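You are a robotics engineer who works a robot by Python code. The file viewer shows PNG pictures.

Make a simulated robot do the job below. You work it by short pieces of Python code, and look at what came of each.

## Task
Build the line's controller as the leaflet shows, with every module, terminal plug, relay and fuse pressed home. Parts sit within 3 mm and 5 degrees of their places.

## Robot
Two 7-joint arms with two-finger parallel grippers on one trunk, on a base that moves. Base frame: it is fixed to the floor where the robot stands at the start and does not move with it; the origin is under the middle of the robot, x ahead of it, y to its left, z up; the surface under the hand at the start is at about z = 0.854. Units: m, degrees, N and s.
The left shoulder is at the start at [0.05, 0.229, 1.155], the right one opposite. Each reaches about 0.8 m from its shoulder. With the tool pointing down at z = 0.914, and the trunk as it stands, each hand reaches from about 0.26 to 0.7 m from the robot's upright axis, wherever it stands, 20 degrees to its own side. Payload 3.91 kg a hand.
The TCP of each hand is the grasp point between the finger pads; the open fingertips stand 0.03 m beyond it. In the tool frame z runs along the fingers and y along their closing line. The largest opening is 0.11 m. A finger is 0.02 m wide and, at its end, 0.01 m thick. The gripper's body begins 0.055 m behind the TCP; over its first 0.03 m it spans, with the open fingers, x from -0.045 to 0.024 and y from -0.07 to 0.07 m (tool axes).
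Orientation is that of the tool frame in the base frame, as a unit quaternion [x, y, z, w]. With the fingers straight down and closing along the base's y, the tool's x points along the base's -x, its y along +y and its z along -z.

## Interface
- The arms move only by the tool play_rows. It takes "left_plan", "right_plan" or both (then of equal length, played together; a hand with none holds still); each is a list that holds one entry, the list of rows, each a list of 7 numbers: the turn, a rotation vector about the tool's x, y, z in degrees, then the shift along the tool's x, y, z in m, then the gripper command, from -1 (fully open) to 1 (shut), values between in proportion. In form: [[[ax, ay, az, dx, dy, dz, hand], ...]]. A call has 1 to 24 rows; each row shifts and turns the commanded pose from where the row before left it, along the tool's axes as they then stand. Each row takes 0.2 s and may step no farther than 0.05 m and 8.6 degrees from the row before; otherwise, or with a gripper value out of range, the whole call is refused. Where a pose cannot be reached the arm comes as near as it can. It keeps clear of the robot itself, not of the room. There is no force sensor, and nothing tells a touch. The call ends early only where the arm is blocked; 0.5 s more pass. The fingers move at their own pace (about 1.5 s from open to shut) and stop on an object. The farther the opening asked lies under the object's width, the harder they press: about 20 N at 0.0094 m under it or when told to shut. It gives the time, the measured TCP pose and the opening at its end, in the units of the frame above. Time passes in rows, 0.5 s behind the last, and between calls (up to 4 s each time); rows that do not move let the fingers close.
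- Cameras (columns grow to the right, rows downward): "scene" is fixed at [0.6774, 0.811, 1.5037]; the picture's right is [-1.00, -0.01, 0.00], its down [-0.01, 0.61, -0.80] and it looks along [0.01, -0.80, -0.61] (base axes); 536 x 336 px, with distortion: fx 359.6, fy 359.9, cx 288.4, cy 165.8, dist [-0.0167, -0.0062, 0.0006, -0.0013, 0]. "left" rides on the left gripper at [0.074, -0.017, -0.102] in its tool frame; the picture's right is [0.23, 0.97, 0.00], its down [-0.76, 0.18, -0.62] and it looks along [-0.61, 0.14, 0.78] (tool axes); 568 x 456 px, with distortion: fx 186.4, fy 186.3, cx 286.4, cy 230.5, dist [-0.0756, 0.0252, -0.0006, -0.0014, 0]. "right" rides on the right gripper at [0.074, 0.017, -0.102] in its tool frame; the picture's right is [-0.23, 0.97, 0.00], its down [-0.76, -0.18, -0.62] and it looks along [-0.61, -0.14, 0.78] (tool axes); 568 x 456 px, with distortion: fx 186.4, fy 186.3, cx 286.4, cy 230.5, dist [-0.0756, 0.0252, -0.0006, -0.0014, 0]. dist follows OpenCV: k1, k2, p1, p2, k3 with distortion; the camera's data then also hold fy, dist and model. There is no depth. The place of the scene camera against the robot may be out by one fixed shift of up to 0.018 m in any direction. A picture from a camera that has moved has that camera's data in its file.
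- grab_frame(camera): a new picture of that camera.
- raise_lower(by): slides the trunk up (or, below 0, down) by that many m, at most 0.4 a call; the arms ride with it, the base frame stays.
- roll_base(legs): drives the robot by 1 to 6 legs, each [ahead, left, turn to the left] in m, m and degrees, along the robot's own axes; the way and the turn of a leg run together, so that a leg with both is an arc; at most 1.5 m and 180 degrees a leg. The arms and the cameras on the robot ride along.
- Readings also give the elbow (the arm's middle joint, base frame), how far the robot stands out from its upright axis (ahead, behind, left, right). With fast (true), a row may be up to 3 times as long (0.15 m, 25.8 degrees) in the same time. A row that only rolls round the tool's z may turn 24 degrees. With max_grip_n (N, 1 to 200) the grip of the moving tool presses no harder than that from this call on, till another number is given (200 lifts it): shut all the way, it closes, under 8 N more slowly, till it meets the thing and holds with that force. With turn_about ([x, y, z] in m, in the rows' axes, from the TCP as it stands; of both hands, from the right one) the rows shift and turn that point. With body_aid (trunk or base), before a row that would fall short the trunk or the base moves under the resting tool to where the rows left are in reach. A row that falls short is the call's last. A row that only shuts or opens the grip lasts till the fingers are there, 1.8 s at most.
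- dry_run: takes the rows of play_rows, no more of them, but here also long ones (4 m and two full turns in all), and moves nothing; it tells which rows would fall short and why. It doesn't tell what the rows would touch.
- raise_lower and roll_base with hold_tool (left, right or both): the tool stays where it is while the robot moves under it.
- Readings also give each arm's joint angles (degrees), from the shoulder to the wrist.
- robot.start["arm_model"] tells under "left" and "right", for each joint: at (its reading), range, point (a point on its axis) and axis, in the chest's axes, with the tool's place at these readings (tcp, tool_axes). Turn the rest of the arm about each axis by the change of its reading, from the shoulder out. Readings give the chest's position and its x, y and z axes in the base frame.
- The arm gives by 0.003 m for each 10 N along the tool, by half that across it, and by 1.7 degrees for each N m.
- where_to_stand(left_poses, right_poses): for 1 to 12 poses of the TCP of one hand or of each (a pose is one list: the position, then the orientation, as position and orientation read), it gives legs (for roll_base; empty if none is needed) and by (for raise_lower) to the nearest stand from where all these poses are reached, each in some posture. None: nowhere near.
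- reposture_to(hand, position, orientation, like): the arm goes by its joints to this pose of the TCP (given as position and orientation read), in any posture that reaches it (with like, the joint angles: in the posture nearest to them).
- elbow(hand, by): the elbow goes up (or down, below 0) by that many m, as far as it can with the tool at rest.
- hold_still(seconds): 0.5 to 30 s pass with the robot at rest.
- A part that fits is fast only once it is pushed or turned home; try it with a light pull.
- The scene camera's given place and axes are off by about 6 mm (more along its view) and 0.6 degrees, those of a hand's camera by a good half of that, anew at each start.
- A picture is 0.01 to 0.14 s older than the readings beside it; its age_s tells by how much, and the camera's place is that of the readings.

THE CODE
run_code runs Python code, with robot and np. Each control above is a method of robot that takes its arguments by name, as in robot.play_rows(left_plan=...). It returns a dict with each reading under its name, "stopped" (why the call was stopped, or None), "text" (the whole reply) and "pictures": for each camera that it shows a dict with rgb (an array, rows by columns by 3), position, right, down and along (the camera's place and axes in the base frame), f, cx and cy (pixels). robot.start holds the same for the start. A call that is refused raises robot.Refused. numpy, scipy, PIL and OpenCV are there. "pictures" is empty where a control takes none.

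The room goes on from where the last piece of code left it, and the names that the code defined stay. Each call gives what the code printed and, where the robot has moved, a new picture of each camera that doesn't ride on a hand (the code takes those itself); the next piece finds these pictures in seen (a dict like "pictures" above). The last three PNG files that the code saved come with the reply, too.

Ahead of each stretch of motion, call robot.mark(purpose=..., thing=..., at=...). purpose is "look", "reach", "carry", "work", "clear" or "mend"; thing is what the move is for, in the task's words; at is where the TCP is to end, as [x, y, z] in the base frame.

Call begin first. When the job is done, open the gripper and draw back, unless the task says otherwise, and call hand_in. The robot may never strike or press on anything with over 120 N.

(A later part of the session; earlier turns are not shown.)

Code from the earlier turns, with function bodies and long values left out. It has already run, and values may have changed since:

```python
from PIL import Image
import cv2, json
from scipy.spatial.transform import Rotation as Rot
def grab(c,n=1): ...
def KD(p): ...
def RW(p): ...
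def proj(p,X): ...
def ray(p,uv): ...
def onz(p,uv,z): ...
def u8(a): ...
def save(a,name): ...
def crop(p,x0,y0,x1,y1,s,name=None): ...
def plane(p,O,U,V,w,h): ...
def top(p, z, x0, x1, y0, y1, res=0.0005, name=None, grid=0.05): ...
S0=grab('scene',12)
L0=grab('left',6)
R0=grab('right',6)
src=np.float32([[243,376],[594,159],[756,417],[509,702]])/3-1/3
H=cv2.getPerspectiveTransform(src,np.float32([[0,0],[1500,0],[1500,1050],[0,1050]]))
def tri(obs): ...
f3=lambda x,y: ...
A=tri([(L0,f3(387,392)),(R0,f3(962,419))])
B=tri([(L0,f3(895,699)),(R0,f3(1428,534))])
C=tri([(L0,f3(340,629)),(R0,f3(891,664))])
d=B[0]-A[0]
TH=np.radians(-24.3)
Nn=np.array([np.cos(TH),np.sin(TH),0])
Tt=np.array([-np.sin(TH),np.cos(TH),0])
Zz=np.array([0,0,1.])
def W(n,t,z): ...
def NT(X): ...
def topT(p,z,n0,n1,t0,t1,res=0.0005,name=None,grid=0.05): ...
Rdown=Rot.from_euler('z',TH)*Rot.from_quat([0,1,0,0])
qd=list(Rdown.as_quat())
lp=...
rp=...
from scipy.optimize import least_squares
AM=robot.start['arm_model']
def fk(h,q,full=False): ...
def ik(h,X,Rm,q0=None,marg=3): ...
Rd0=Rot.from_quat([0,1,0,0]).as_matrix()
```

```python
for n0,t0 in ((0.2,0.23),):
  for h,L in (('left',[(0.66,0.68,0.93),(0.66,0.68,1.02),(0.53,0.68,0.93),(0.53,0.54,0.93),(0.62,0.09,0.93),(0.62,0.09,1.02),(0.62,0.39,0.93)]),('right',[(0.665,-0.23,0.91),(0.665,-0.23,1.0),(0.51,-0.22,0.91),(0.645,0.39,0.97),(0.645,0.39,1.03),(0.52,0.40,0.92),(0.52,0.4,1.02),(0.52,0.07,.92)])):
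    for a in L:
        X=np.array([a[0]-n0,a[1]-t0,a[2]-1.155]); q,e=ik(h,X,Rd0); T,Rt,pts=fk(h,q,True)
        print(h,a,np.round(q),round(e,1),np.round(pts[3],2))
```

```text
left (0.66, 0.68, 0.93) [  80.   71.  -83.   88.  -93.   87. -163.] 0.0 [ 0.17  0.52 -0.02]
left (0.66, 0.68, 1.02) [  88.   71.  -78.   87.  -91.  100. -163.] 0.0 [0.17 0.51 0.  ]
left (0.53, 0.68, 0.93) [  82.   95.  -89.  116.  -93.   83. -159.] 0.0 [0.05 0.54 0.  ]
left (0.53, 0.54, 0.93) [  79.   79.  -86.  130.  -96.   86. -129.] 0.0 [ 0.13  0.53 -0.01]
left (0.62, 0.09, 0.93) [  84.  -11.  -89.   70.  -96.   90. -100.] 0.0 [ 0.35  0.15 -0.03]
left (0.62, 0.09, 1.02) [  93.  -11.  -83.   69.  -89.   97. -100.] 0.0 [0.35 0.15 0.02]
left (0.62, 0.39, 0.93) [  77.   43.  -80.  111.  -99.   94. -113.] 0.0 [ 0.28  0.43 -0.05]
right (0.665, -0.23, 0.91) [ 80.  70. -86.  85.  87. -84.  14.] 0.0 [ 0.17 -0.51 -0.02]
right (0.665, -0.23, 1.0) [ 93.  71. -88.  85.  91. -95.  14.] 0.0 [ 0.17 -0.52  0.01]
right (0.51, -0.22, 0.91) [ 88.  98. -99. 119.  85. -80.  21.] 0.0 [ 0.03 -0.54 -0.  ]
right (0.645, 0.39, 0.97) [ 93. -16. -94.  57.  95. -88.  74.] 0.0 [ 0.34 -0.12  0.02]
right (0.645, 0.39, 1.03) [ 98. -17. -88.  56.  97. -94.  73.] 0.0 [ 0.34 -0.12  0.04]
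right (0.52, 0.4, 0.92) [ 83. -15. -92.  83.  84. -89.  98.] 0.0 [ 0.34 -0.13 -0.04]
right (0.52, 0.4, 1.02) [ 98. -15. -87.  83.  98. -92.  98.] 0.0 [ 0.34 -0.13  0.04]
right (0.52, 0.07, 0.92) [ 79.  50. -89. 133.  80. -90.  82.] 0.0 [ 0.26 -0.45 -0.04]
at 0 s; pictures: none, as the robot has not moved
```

```python
th=np.radians(-24.5); D=W(0.195,0.235,0)[:2]-np.array([-0.0009,-0.0025])
V=np.array([[np.sin(th)/th,-(1-np.cos(th))/th],[(1-np.cos(th))/th,np.sin(th)/th]])
al=np.linalg.solve(V,D); print(al)
robot.mark(purpose='reach',thing='modules',at=list(W(0.592,0.361,1.13)))
r=robot.roll_base(legs=[[float(al[0]),float(al[1]),-24.5]]); print(r['text'])
ST=r
L1=grab('left',8); R1=grab('right',8)
print(NT(np.r_[r['robot x, y, heading'][:2],0]))
save(crop(L1,0,0,568,456,3)[::-1,::-1],'left.png'); save(crop(R1,0,0,568,456,3)[::-1,::-1],'right.png')
```

```text
[0.24195134 0.19321546]
time_s: 2.6
left_position: [0.6901, 0.0861, 1.1324]
left_orientation: [0.211, 0.977, 0.0, 0.001]
left_grip_width: 0.1103
left_joint angles: [99.4, 34.5, -69.8, 106.0, -74.5, 111.9, -104.0]
left_elbow: [0.7214, 0.3606, 1.2048]
right_position: [0.5658, -0.2474, 1.1737]
right_orientation: [0.211, 0.978, 0.0, 0.001]
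right_grip_width: 0.11
right_joint angles: [108.5, 47.6, -75.5, 99.0, 108.2, -115.2, 57.1]
right_elbow: [0.3321, -0.3792, 1.2303]
trunk travel left (down, up): [-0.375, 0.128]
robot x, y, heading: [0.2768, 0.1335, -24.5]
stands out: [0.47, 0.295, 0.455, 0.513]
chest position: [0.2772, 0.1346, 1.1549]
chest axes: [[0.9109, -0.4126, -0.0003], [0.4126, 0.9109, -0.0001], [0.0003, 0.0, 1.0]]
[0.19733926 0.23557951 0.        ]
at 3 s; pictures: scene, left.png, right.png
```

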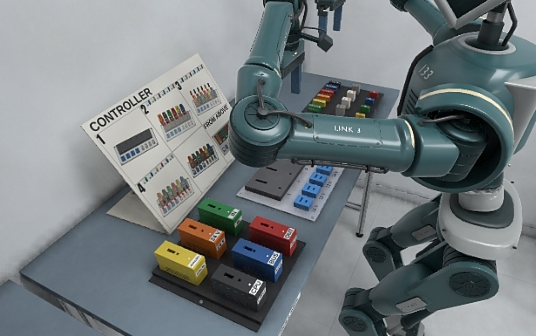

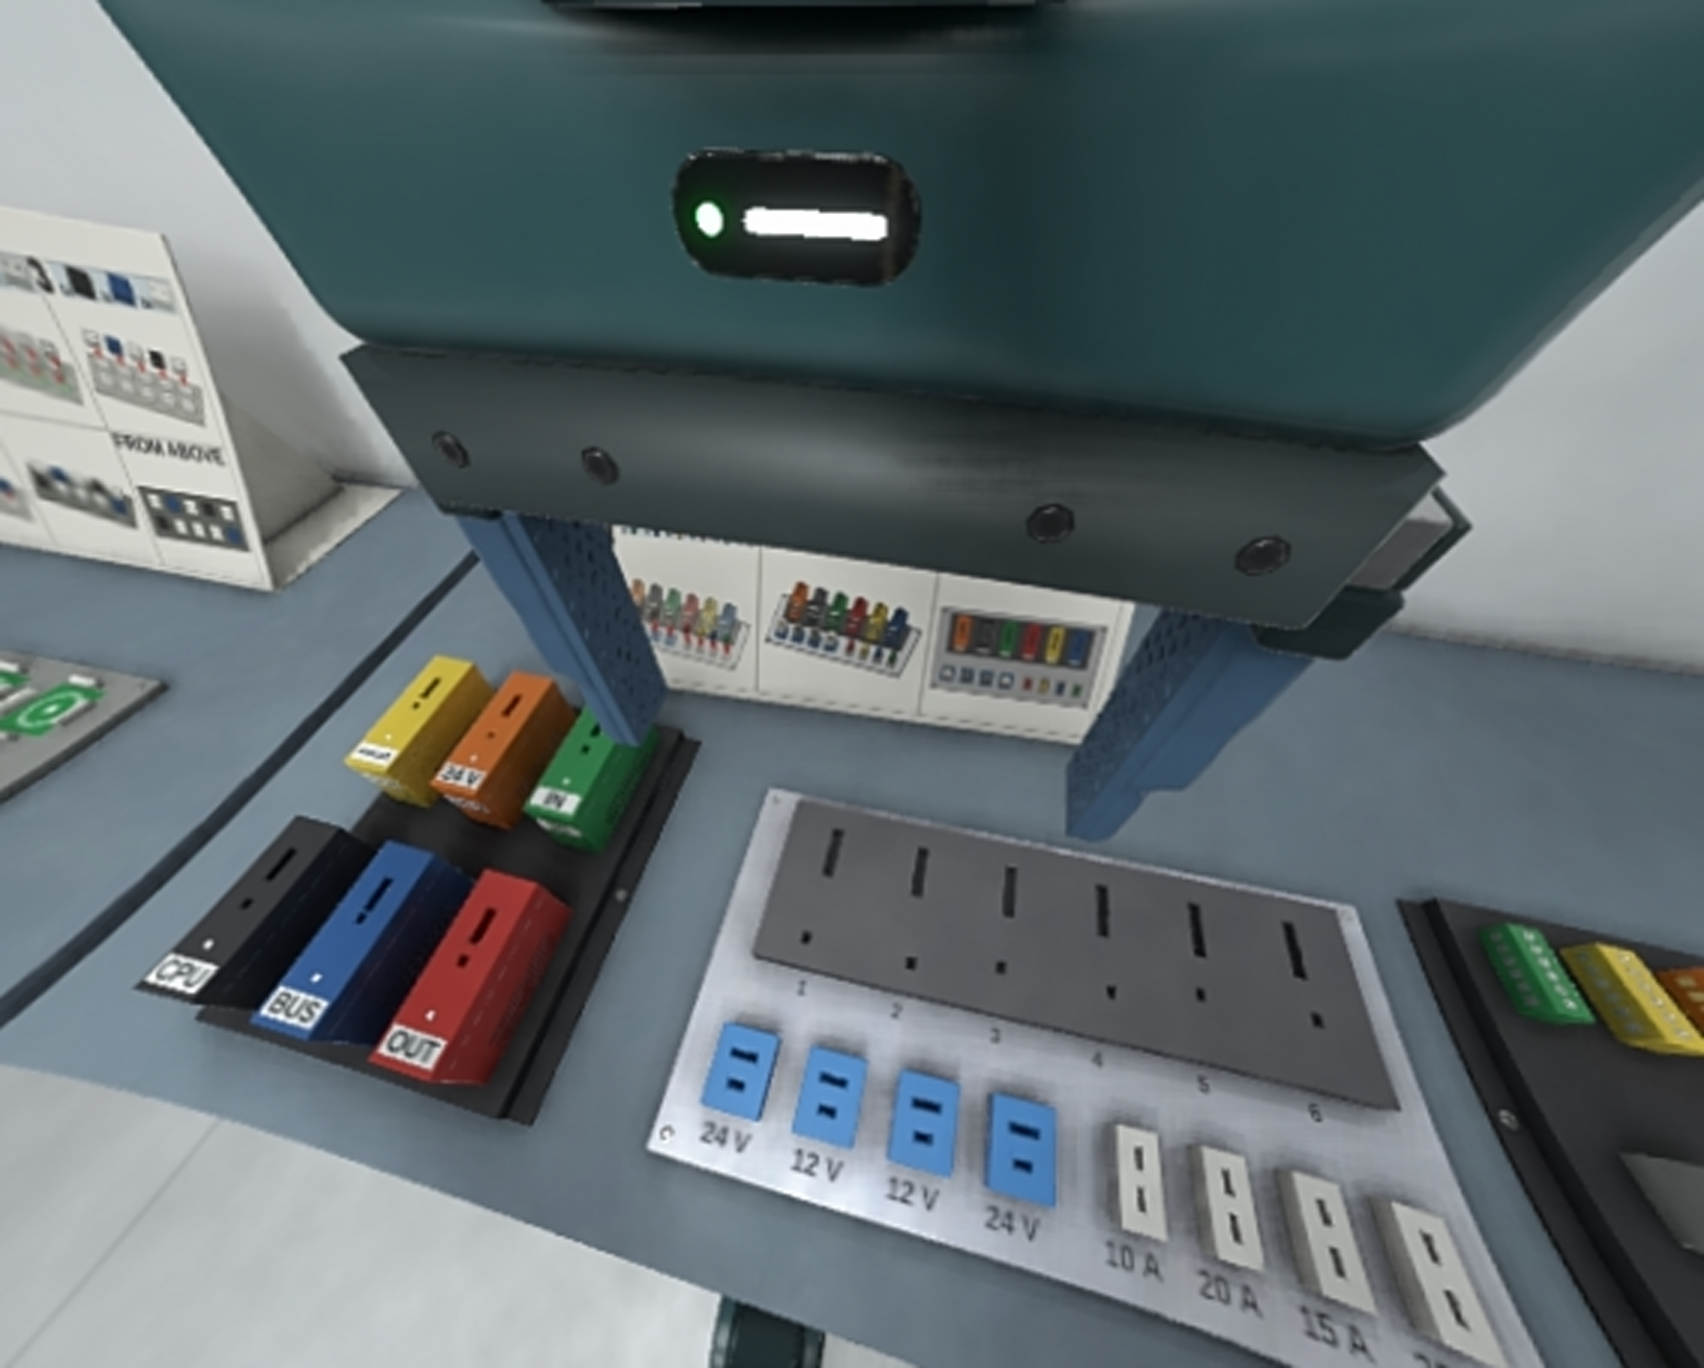

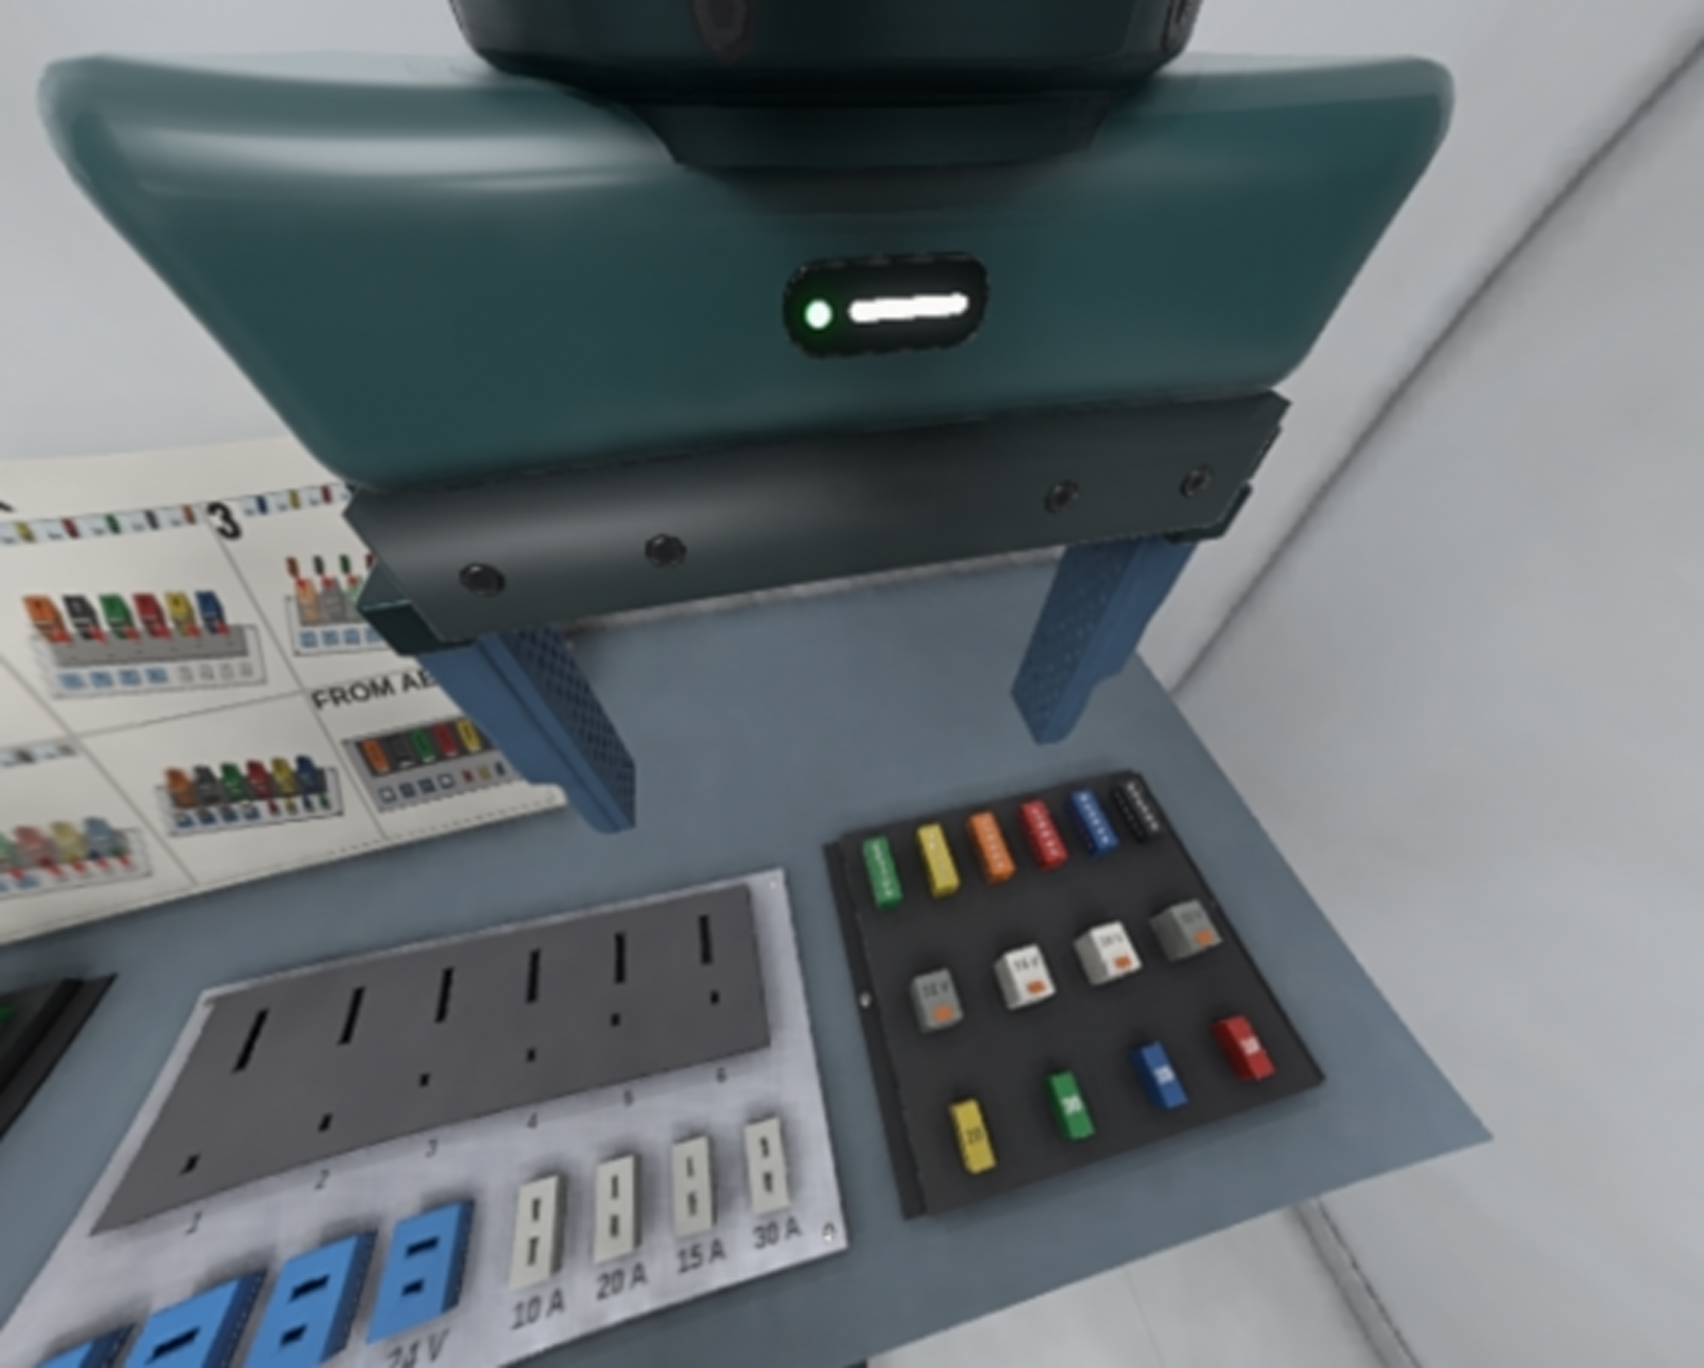

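```python
L1=grab('left',16); R1=grab('right',16)
save(crop(L1,180,205,365,285,9)[::-1,::-1],'leaf.png')
topT(L1,0.875,0.44,0.74,0.0,0.48,0.0003,'t1.png'); topT(R1,0.875,0.44,0.74,0.0,0.48,0.0003,'t2.png')
```

```text
at 3 s; pictures: leaf.png, t1.png, t2.png
```

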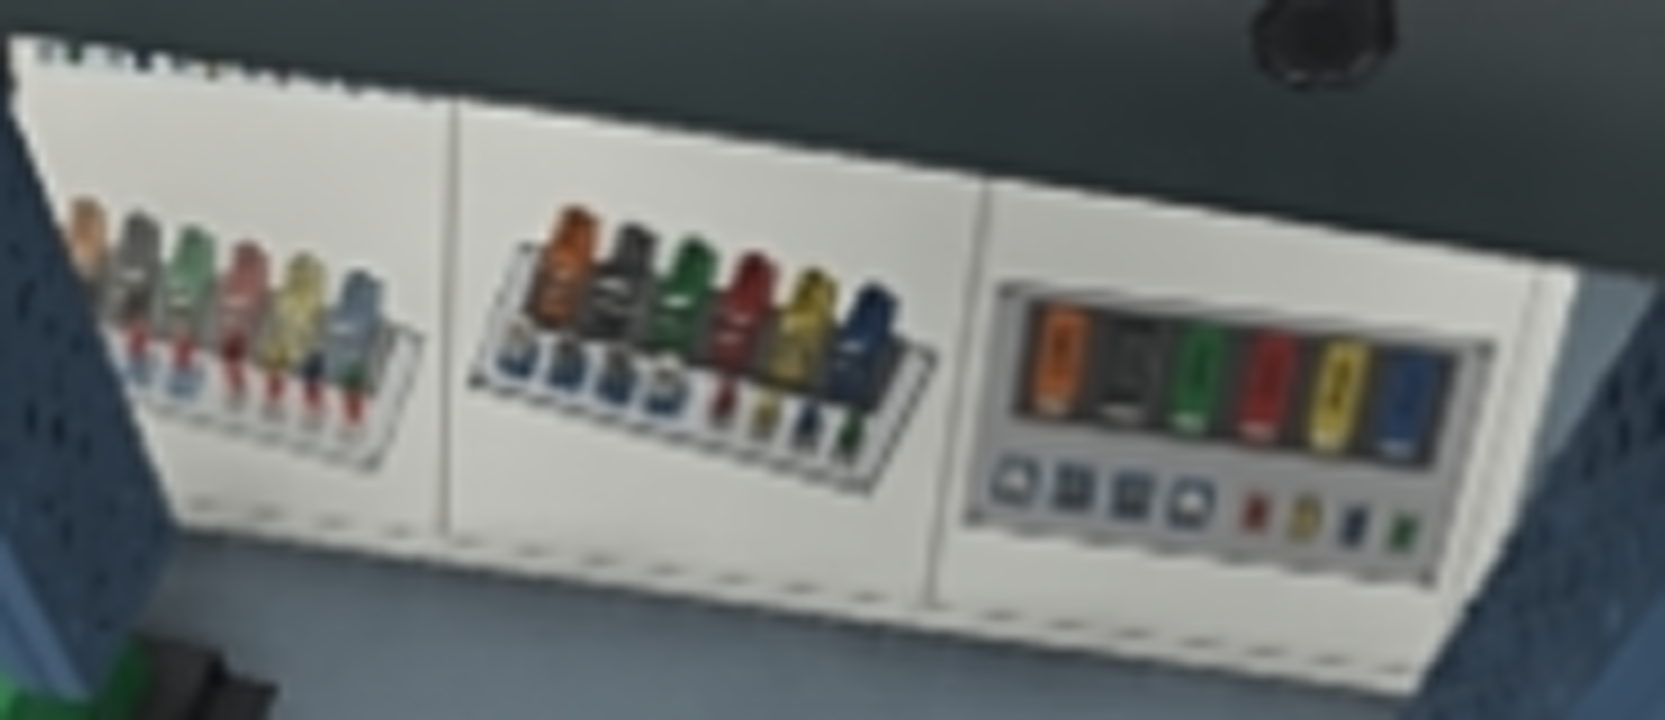

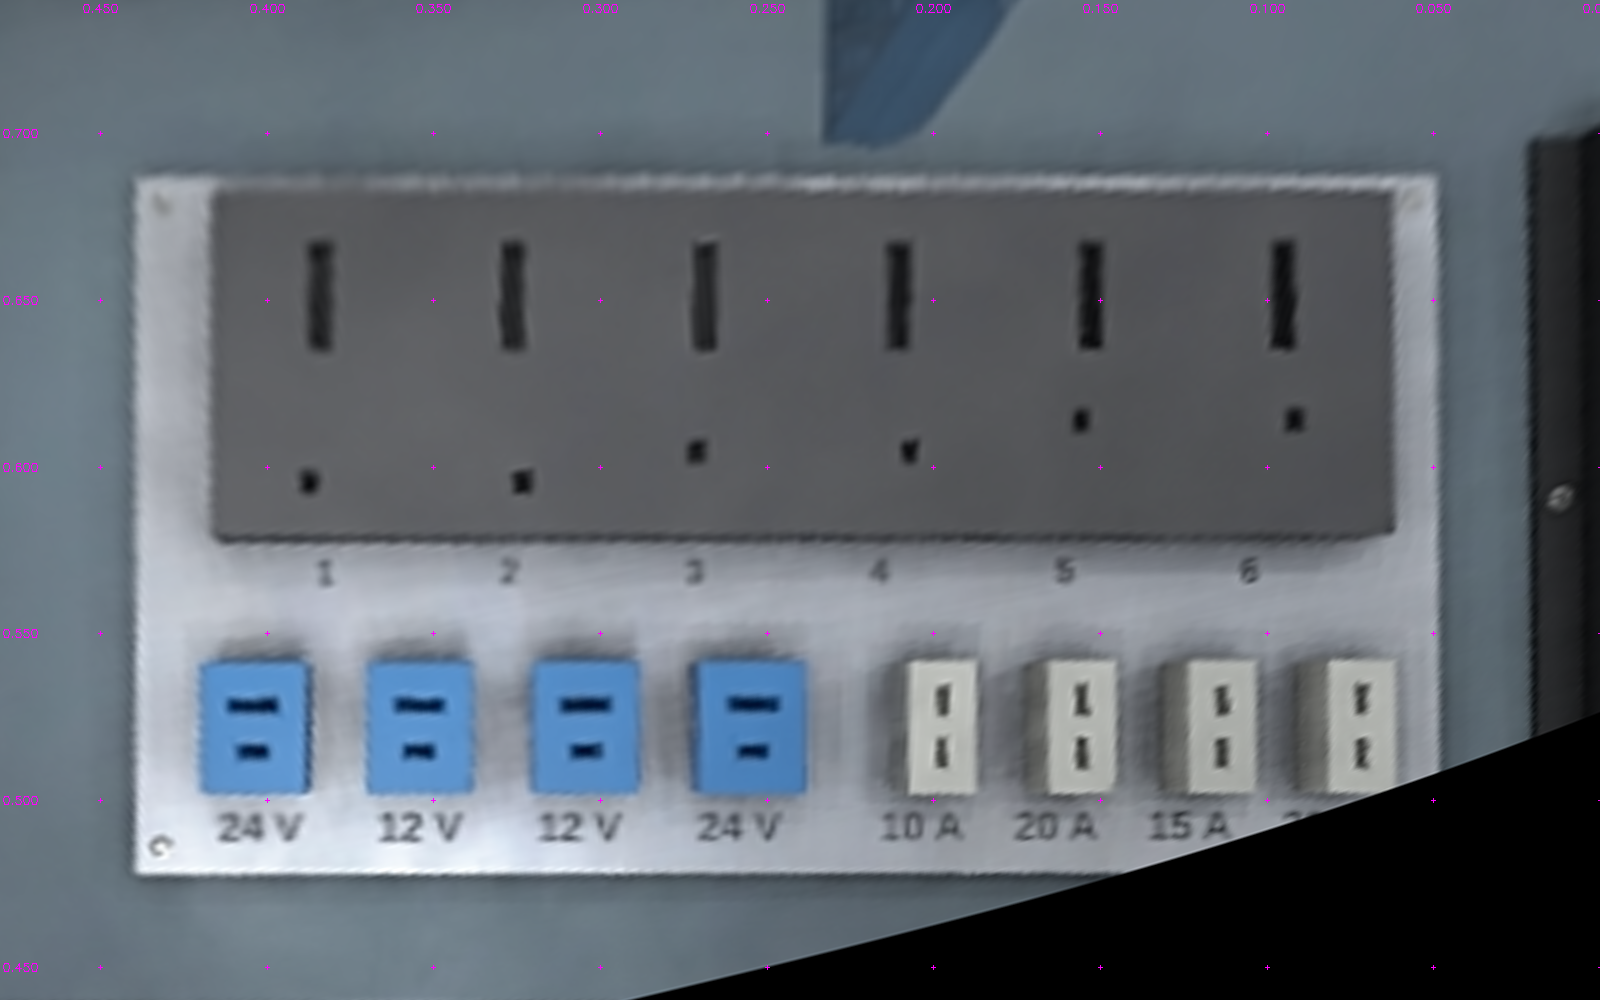

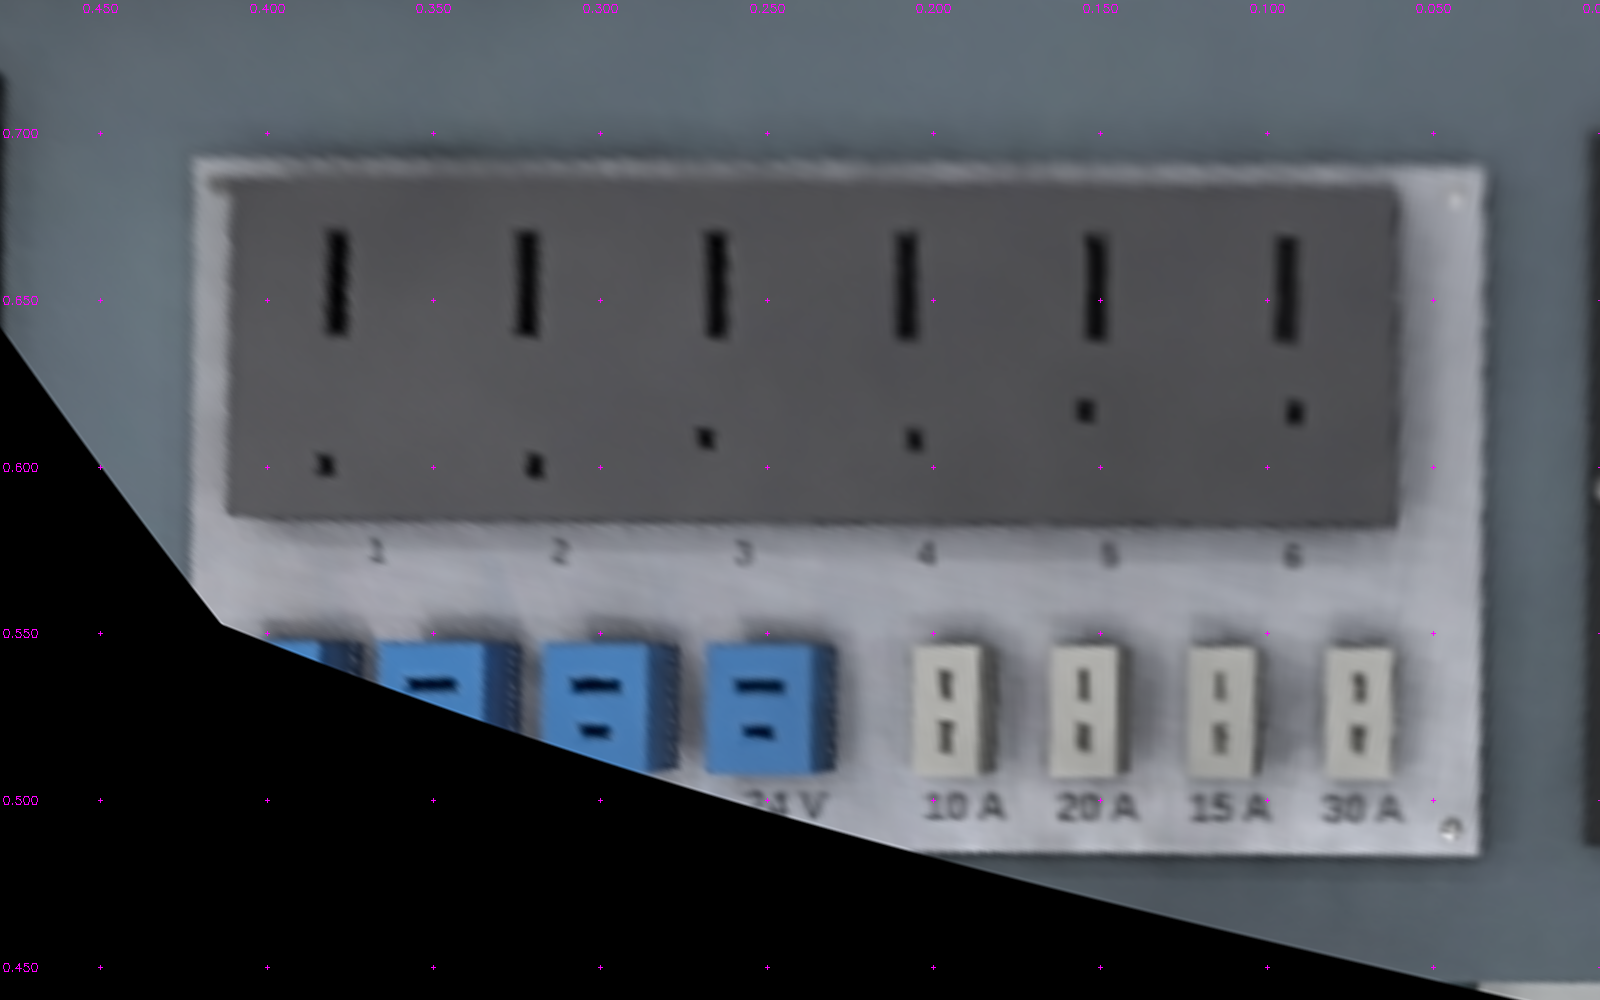

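```python
def patch(p,c,hn,ht,res=0.0002):
    # c=(n,t,z); rows: n descending, cols: t descending
    h=int(round(2*hn/res))+1; w=int(round(2*ht/res))+1
    a=plane(p,W(c[0]+hn,c[1]+ht,c[2]),-res*Tt,-res*Nn,w,h)
    return a,c[0]+hn-res*np.arange(h),c[1]+ht-res*np.arange(w)
from scipy import ndimage as ndi
def blob(p,c,sn,st,sign=-1,search=0.005,marg=0.003):
    c=np.array(c,float); res=0.0002
    a,ns,ts=patch(p,c,sn/2+search+marg,st/2+search+marg,res)
    g=a.max(2) if sign<0 else a.min(2); g=g*sign
    kn,kt=int(sn/res)|1,int(st/res)|1; m=int(marg/res)
    inn=ndi.uniform_filter(g,(kn,kt)); out=ndi.uniform_filter(g,(kn+2*m,kt+2*m))
    sc=inn-out; ok=(abs(ns-c[0])[:,None]<=search)&(abs(ts-c[1])[None]<=search); sc[~ok]=-1e9
    i,j=np.unravel_index(sc.argmax(),sc.shape); c[0]=ns[i]; c[1]=ts[j]
    for it in range(3):
        a,ns,ts=patch(p,c,sn/2+marg,st/2+marg,res); g=(a.max(2) if sign<0 else a.min(2))*sign
        bg=np.median(np.r_[g[0],g[-1],g[:,0],g[:,-1]]); pk=np.percentile(g,100-35*sn*st/((sn+2*marg)*(st+2*marg)))
        w=np.clip(((g-bg)/(pk-bg+1e-6)-0.25)/0.45,0,1)
        if w.sum()<1: return None
        c[0]=(w.sum(1)@ns)/w.sum(); c[1]=(w.sum(0)@ts)/w.sum()
    return dict(c=c,uv=proj(p,W(*c)),con=pk-bg,area=w.sum()*res*res/(sn*st),img=a)
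LM={}
for i in range(6):
    t=0.382-0.0574*i
    LM[f'slot{i+1}']=dict(c=[0.653,t,0.875],s=(0.032,0.007),sg=-1)
    LM[f'key{i+1}']=dict(c=[0.597+0.009*(i//2),t+0.003*(-1)**i,0.875],s=(0.007,0.005),sg=-1)
for i in range(4):
    t=0.402-0.05*i
    LM[f'ra{i+1}']=dict(c=[0.531,t,0.875],s=(0.004,0.015),sg=-1)
    LM[f'rb{i+1}']=dict(c=[0.517,t,0.875],s=(0.004,0.009),sg=-1)
VW={'L0':('left',L0),'R0':('right',R0),'L1':('left',L1),'R1':('right',R1),'S0':('scene',S0)}
topT(L1,0.935,0.44,0.74,0.48,0.78,0.0003,'t1.png')
a=topT(L0,0.875,0.44,0.74,0.0,0.48,0.0004); b=topT(R0,0.875,0.44,0.74,0.0,0.48,0.0004); save(np.vstack([a,b]),'t2.png')
topT(S0,0.875,0.42,0.72,0.0,0.48,0.0004,'t3.png')
```

```text
at 3 s; pictures: t1.png, t2.png, t3.png
```

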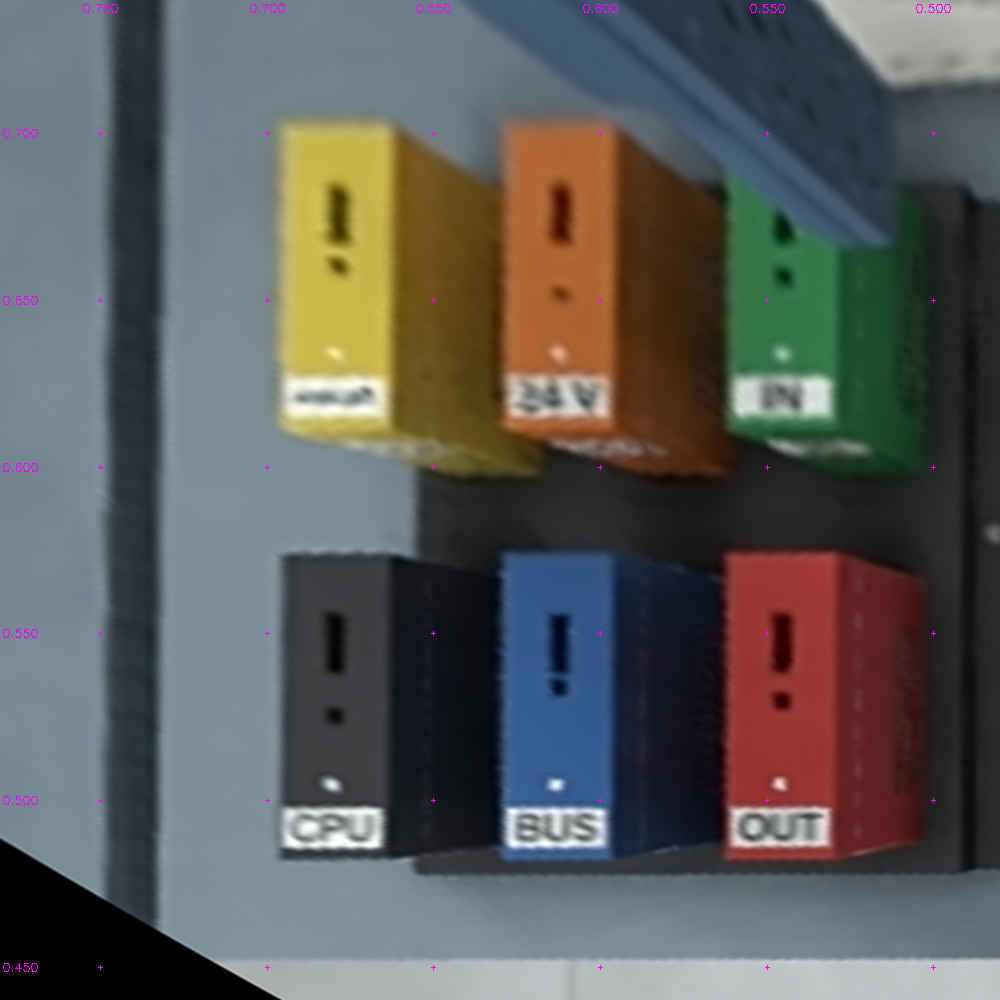

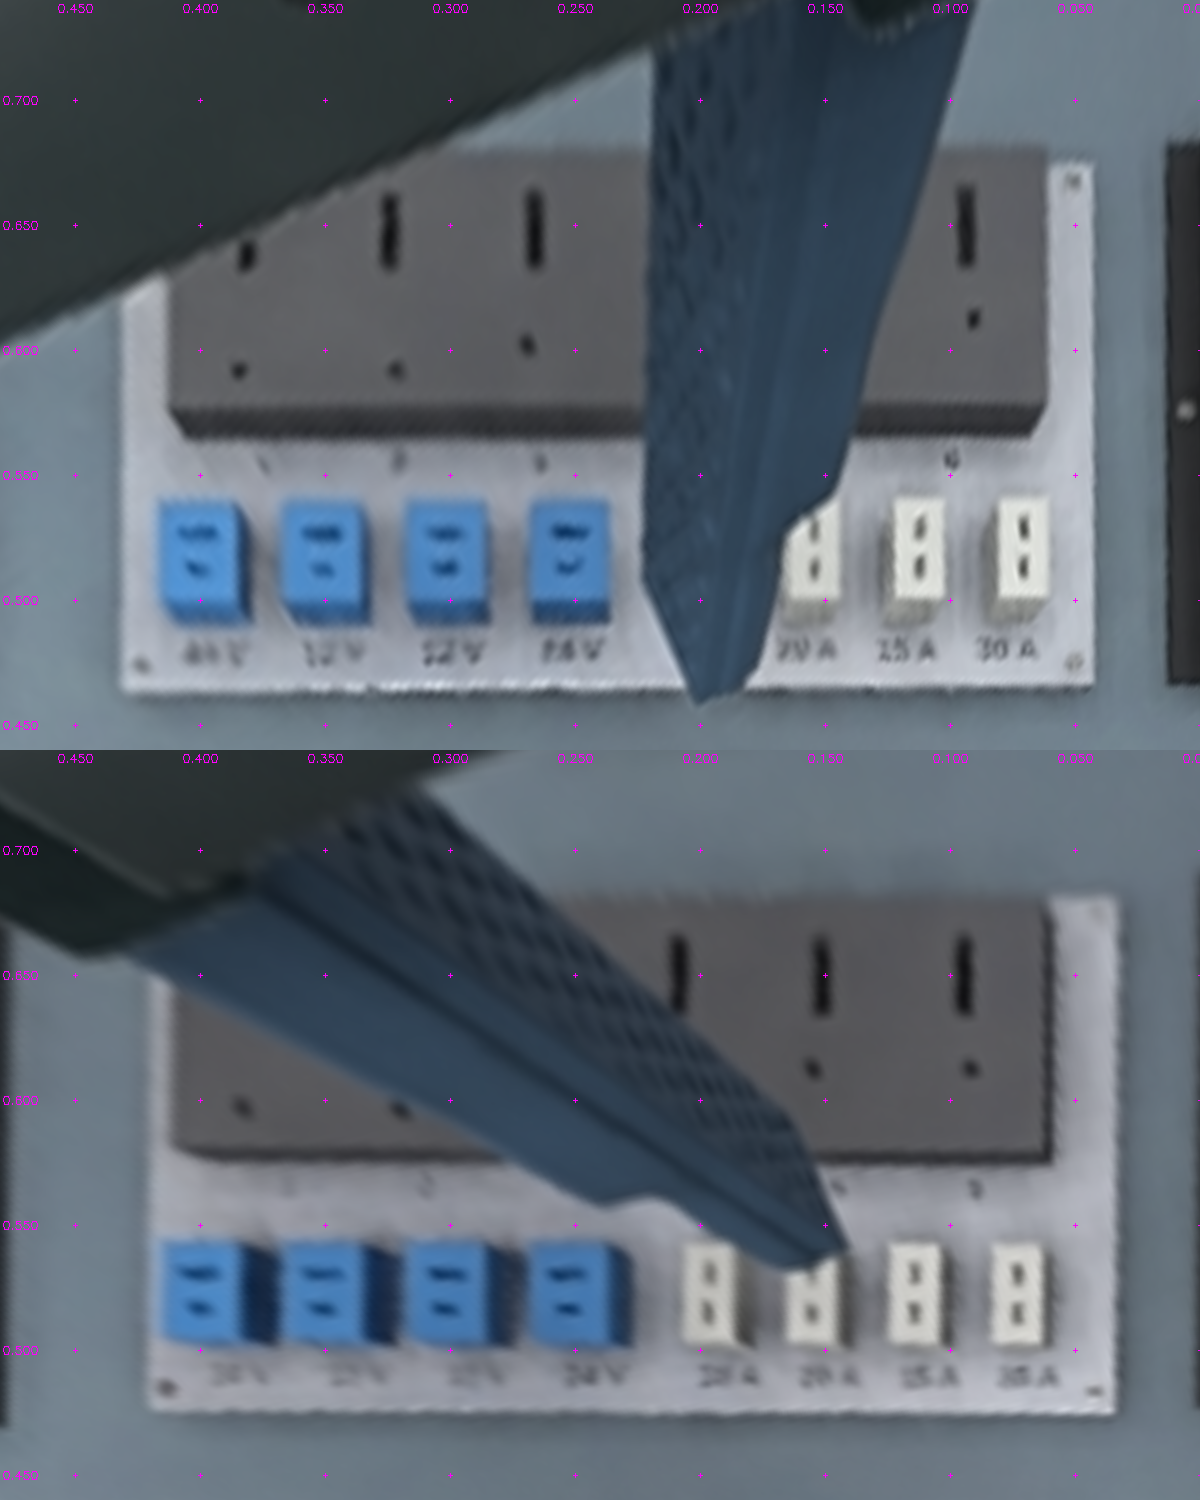

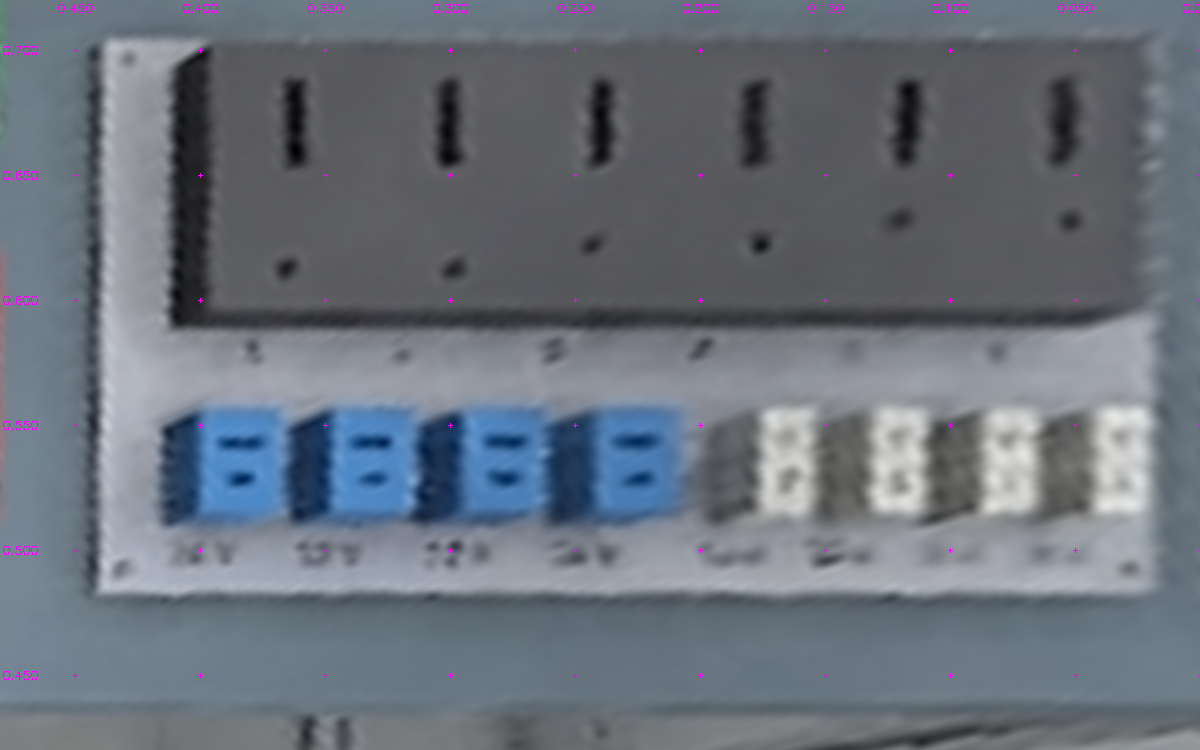

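```python
MODS={'yellow':(1,0),'orange':(1,1),'green':(1,2),'black':(0,0),'blue':(0,1),'red':(0,2)}
OBS=[]
def addobs(v,name,c,search=0.005,show=None,sig=0.3):
    l=LM[name]; b=blob(VW[v][1],c,*l['s'],sign=l['sg'],search=search)
    if b is None: print('fail',v,name); return
    OBS[:]=[o for o in OBS if not(o[0]==v and o[1]==name)]
    OBS.append((v,name,b['uv'],sig)); return b
for k in LM: LM[k]['g']='bp' if k[0] in 'sk' else 'rs'
for m,(r_,c_) in MODS.items():
    LM['ms_'+m]=dict(c=[0.547+0.129*r_,0.679-0.0667*c_,0.935],s=(0.018,0.007),sg=-1,g='mt')
    LM['ml_'+m]=dict(c=[0.505+0.129*r_,0.680-0.0667*c_,0.935],s=(0.004,0.004),sg=1,g='mt')
board=[k for k in LM if LM[k]['g']!='mt']
vis={'L1':board,'R1':[k for k in board if k not in('ra1','rb1','ra2','rb2')],
 'L0':['slot2','slot3','slot6','key1','key2','key3','key6']+[f'r{a}{i}' for a in 'ab' for i in (1,2,3,4)],
 'R0':['slot5','slot6','key1','key5','key6']+[f'r{a}{i}' for a in 'ab' for i in (1,2,3,4)]}
off={'L1':(-0.002,0.001),'R1':(0.003,-0.001),'L0':(-0.004,0.0),'R0':(-0.001,0)}
for v in vis:
    for k in vis[v]:
        c=np.array(LM[k]['c'])+[*off[v],0]; b=addobs(v,k,c); 
for k in board:
    c=np.array(LM[k]['c']); t=c[1]; c[1]=0.362+(t-0.382)*1.066; c[0]=0.671+(c[0]-0.653)*1.045; addobs('S0',k,c)
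for m,(r_,c_) in MODS.items():
    if m!='green': addobs('L1','ms_'+m,LM['ms_'+m]['c'],0.003)
    addobs('L1','ml_'+m,LM['ml_'+m]['c'],0.003)
    addobs('S0','ms_'+m,[0.555+0.136*r_,0.695-0.0705*c_,0.94],0.003); addobs('S0','ml_'+m,[0.511+0.136*r_,0.695-0.0705*c_,0.94],0.003)
def corr(p,x):
    # x: rotvec(3) and shift(3), both in the camera's axes
    R=RW(p); q=dict(p); q['position']=np.array(p['position'])+x[3:]@R
    R2=Rot.from_rotvec(x[:3]).as_matrix().T@R; q['right'],q['down'],q['along']=R2; return q
CAL={c:np.zeros(6) for c in('left','right','scene')}; VC={}
GZ={'bp':0.875,'rs':0.875,'mt':0.935}
def BA(verbose=True,extra=None):
    names=sorted({o[1] for o in OBS}); vs=sorted({o[0] for o in OBS}); gs=sorted({LM[k]['g'] for k in names}); cams=['left','right','scene']
    x0=np.r_[np.concatenate([CAL[c] for c in cams]),np.concatenate([VC.get(v,np.zeros(6)) for v in vs]),[GZ[g] for g in gs],np.concatenate([LM[k]['c'][:2] for k in names])]
    nv=len(vs); idx={k:i for i,k in enumerate(names)}; gi=np.array([gs.index(LM[k]['g']) for k in names])
    per={v:([idx[o[1]] for o in OBS if o[0]==v],np.array([o[2] for o in OBS if o[0]==v]),np.array([o[3] for o in OBS if o[0]==v])) for v in vs}
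    def un(x): return x[:18].reshape(3,6),x[18:18+6*nv].reshape(nv,6),x[18+6*nv:18+6*nv+len(gs)],x[18+6*nv+len(gs):].reshape(-1,2)
    def f(x,rep=False):
        C,Vv,Z,Pn=un(x); X=Pn[:,:1]*Nn+Pn[:,1:]*Tt+Z[gi][:,None]*Zz; res=[]
        for i,v in enumerate(vs):
            c,p=VW[v]; q=corr(corr(p,Vv[i]),C[cams.index(c)]); e=proj(q,X[per[v][0]])-per[v][1]
            if rep: print(v,len(e),'rms',np.round(np.sqrt((e**2).mean()),2),'bad',[(names[j],np.round(ee,1).tolist()) for j,ee in zip(per[v][0],e) if np.linalg.norm(ee)>0.8],'dpose',np.round(np.degrees(Vv[i,:3]),2),np.round(Vv[i,3:]*1e3,2))
            e=(e/per[v][2][:,None]); nn=np.linalg.norm(e,axis=1,keepdims=True); e=e/np.sqrt(np.maximum(1,nn/1.5))
            res.append(e.ravel()); res.append(Vv[i]/np.r_[[np.radians(0.1)]*3,[0.0005]*3])
        for i in range(2): res.append(C[i]/np.r_[[np.radians(0.3)]*3,[0.003]*3])
        res.append(C[2]/np.r_[[np.radians(0.6)]*3,[0.012]*3])
        if extra: res.append(extra(dict(zip(cams,C)),dict(zip(gs,Z)),{k:Pn[idx[k]] for k in names}))
        return np.concatenate(res)
    s=least_squares(f,x0,x_scale=1e-3,max_nfev=30); C,Vv,Z,Pn=un(s.x)
    sd=un(np.sqrt(np.diag(np.linalg.pinv(s.jac.T@s.jac))))
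    for i,c in enumerate(cams): CAL[c]=C[i]
    for i,v in enumerate(vs): VC[v]=Vv[i]
    for g,z in zip(gs,Z): GZ[g]=z
    for k in names: LM[k]['c']=np.r_[Pn[idx[k]],GZ[LM[k]['g']]]
    if verbose:
        f(s.x,True)
        for i,c in enumerate(cams): print(c,np.round(np.degrees(C[i,:3]),2),np.round(C[i,3:]*1e3,1),'sd',np.round(np.degrees(sd[0][i,:3]),2),np.round(sd[0][i,3:]*1e3,1))
        print({g:round(z,4) for g,z in zip(gs,Z)},np.round(sd[2],4))
def cv(v): c,p=VW[v]; return corr(corr(p,VC.get(v,np.zeros(6))),CAL[c])
BA()
for k in LM: print(k,np.round(LM[k]['c'],4))
```

```text
L0 15 rms 0.14 bad [] dpose [-0.07  0.04  0.04] [ 0.2   0.18 -0.11]
L1 31 rms 0.09 bad [] dpose [ 0.02 -0.05 -0.02] [-0.17 -0.21  0.19]
R0 13 rms 0.12 bad [] dpose [-0.02 -0.07 -0.03] [-0.28  0.01  0.06]
R1 16 rms 0.09 bad [] dpose [0.01 0.07 0.01] [ 0.23  0.04 -0.17]
S0 32 rms 0.1 bad [] dpose [-0.02 -0.01  0.01] [0.01 0.02 0.02]
left [-0.42 -0.12  0.2 ] [ 1.3 -1.1  3.2] sd [0.15 0.15 0.16] [2.5 2.1 2.1]
right [-0.03  0.02 -0.16] [-1.7  1.7 -4. ] sd [0.18 0.18 0.17] [1.8 2.  2.1]
scene [-0.7  -0.26  0.21] [ 6.   9.9 13.7] sd [0.18 0.2  0.21] [4.1 3.8 5.9]
{'bp': np.float64(0.8706), 'mt': np.float64(0.9185), 'rs': np.float64(0.8708)} [0.0029 0.0027 0.0029]
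slot1 [0.6554 0.3856 0.8706]
key1 [0.5992 0.3889 0.8706]
slot2 [0.655  0.3274 0.8706]
key2 [0.5989 0.3248 0.8706]
slot3 [0.6548 0.2692 0.8706]
key3 [0.6078 0.2723 0.8706]
slot4 [0.6544 0.2111 0.8706]
key4 [0.6076 0.2083 0.8706]
slot5 [0.6543 0.1531 0.8706]
key5 [0.6166 0.1563 0.8706]
slot6 [0.6541 0.095  0.8706]
key6 [0.6164 0.0922 0.8706]
ra1 [0.532  0.4057 0.8708]
rb1 [0.518  0.4061 0.8708]
ra2 [0.5319 0.3558 0.8708]
rb2 [0.5179 0.3558 0.8708]
ra3 [0.5318 0.3058 0.8708]
rb3 [0.5178 0.3058 0.8708]
ra4 [0.5318 0.2557 0.8708]
rb4 [0.5177 0.2556 0.8708]
ms_yellow [0.6877 0.6959 0.9185]
ml_yellow [0.6438 0.6961 0.9185]
ms_orange [0.6875 0.6259 0.9185]
ml_orange [0.6435 0.626  0.9185]
ms_green [0.6875 0.5561 0.9185]
ml_green [0.6432 0.5559 0.9185]
ms_black [0.553  0.6964 0.9185]
ml_black [0.5084 0.6969 0.9185]
ms_blue [0.5512 0.6263 0.9185]
ml_blue [0.5082 0.6269 0.9185]
ms_red [0.5522 0.5562 0.9185]
ml_red [0.5081 0.5567 0.9185]
at 3 s; pictures: none, as the robot has not moved
```

```python
def pose(r,h): return np.array(r[h+'_position']),Rot.from_quat(r[h+'_orientation']).as_matrix()
MNT={}
for h,pp in(('left',[(robot.start,L0),(ST,L1)]),('right',[(robot.start,R0),(ST,R1)])):
    ts=[];Rs=[]
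    for r_,p in pp:
        X,R=pose(r_,h); ts.append((p['position']-X)@R); Rs.append(RW(p)@R)
    print(h,np.round(ts,4),np.round(Rs,4))
    MNT[h]=(np.mean(ts,0),Rot.from_matrix(Rs).mean().as_matrix())
def toolcam(h,p,cal=True):
    q=dict(p); q['position']=MNT[h][0]; q['right'],q['down'],q['along']=MNT[h][1]
    return corr(q,CAL[h]) if cal else q
def overlay(p,q,polys,box,s,flip=True):
    x0,y0,x1,y1=box; a=u8(crop(p,x0,y0,x1,y1,s)).copy()
    for pl,col in polys:
        pl=np.asarray(pl,float); pts=np.concatenate([np.linspace(pl[i],pl[i+1],8) for i in range(len(pl)-1)])
        uv=(proj(q,pts)-[x0,y0]+0.5)*s-0.5
        cv2.polylines(a,[np.int32(np.round(uv*16))],False,col,1,cv2.LINE_AA,4)
    return a[::-1,::-1].copy() if flip else a
def fing(w):
    o=[]
    for sg in(1,-1):
        y=sg*w/2; y2=sg*(w/2+0.01)
        o+=[([[0.01,y,-0.04],[0.01,y,0.03],[-0.01,y,0.03],[-0.01,y,-0.04]],(255,255,0)),([[0.01,y,0.03],[0.01,y2,0.03],[0.01,y2,-0.04]],(255,0,0))]
    return o
save(overlay(L1,toolcam('left',L1),fing(0.11),(110,160,430,300),5),'t1.png')
save(overlay(R1,toolcam('right',R1),fing(0.11),(140,160,460,300),5),'t2.png')
```

```text
left [[ 0.0739 -0.0175 -0.1016]
 [ 0.0734 -0.0159 -0.1021]] [[[ 2.264e-01  9.740e-01  7.000e-04]
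  [-7.617e-01  1.775e-01 -6.231e-01]
  [-6.071e-01  1.406e-01  7.821e-01]]

 [[ 2.270e-01  9.739e-01 -4.000e-04]
  [-7.634e-01  1.777e-01 -6.210e-01]
  [-6.047e-01  1.413e-01  7.838e-01]]]
right [[ 0.0731  0.0178 -0.102 ]
 [ 0.0737  0.0175 -0.1021]] [[[-2.264e-01  9.740e-01  2.000e-04]
  [-7.615e-01 -1.768e-01 -6.236e-01]
  [-6.073e-01 -1.413e-01  7.818e-01]]

 [[-2.291e-01  9.734e-01  2.700e-03]
  [-7.631e-01 -1.778e-01 -6.214e-01]
  [-6.044e-01 -1.444e-01  7.835e-01]]]
at 3 s; pictures: t1.png, t2.png
```

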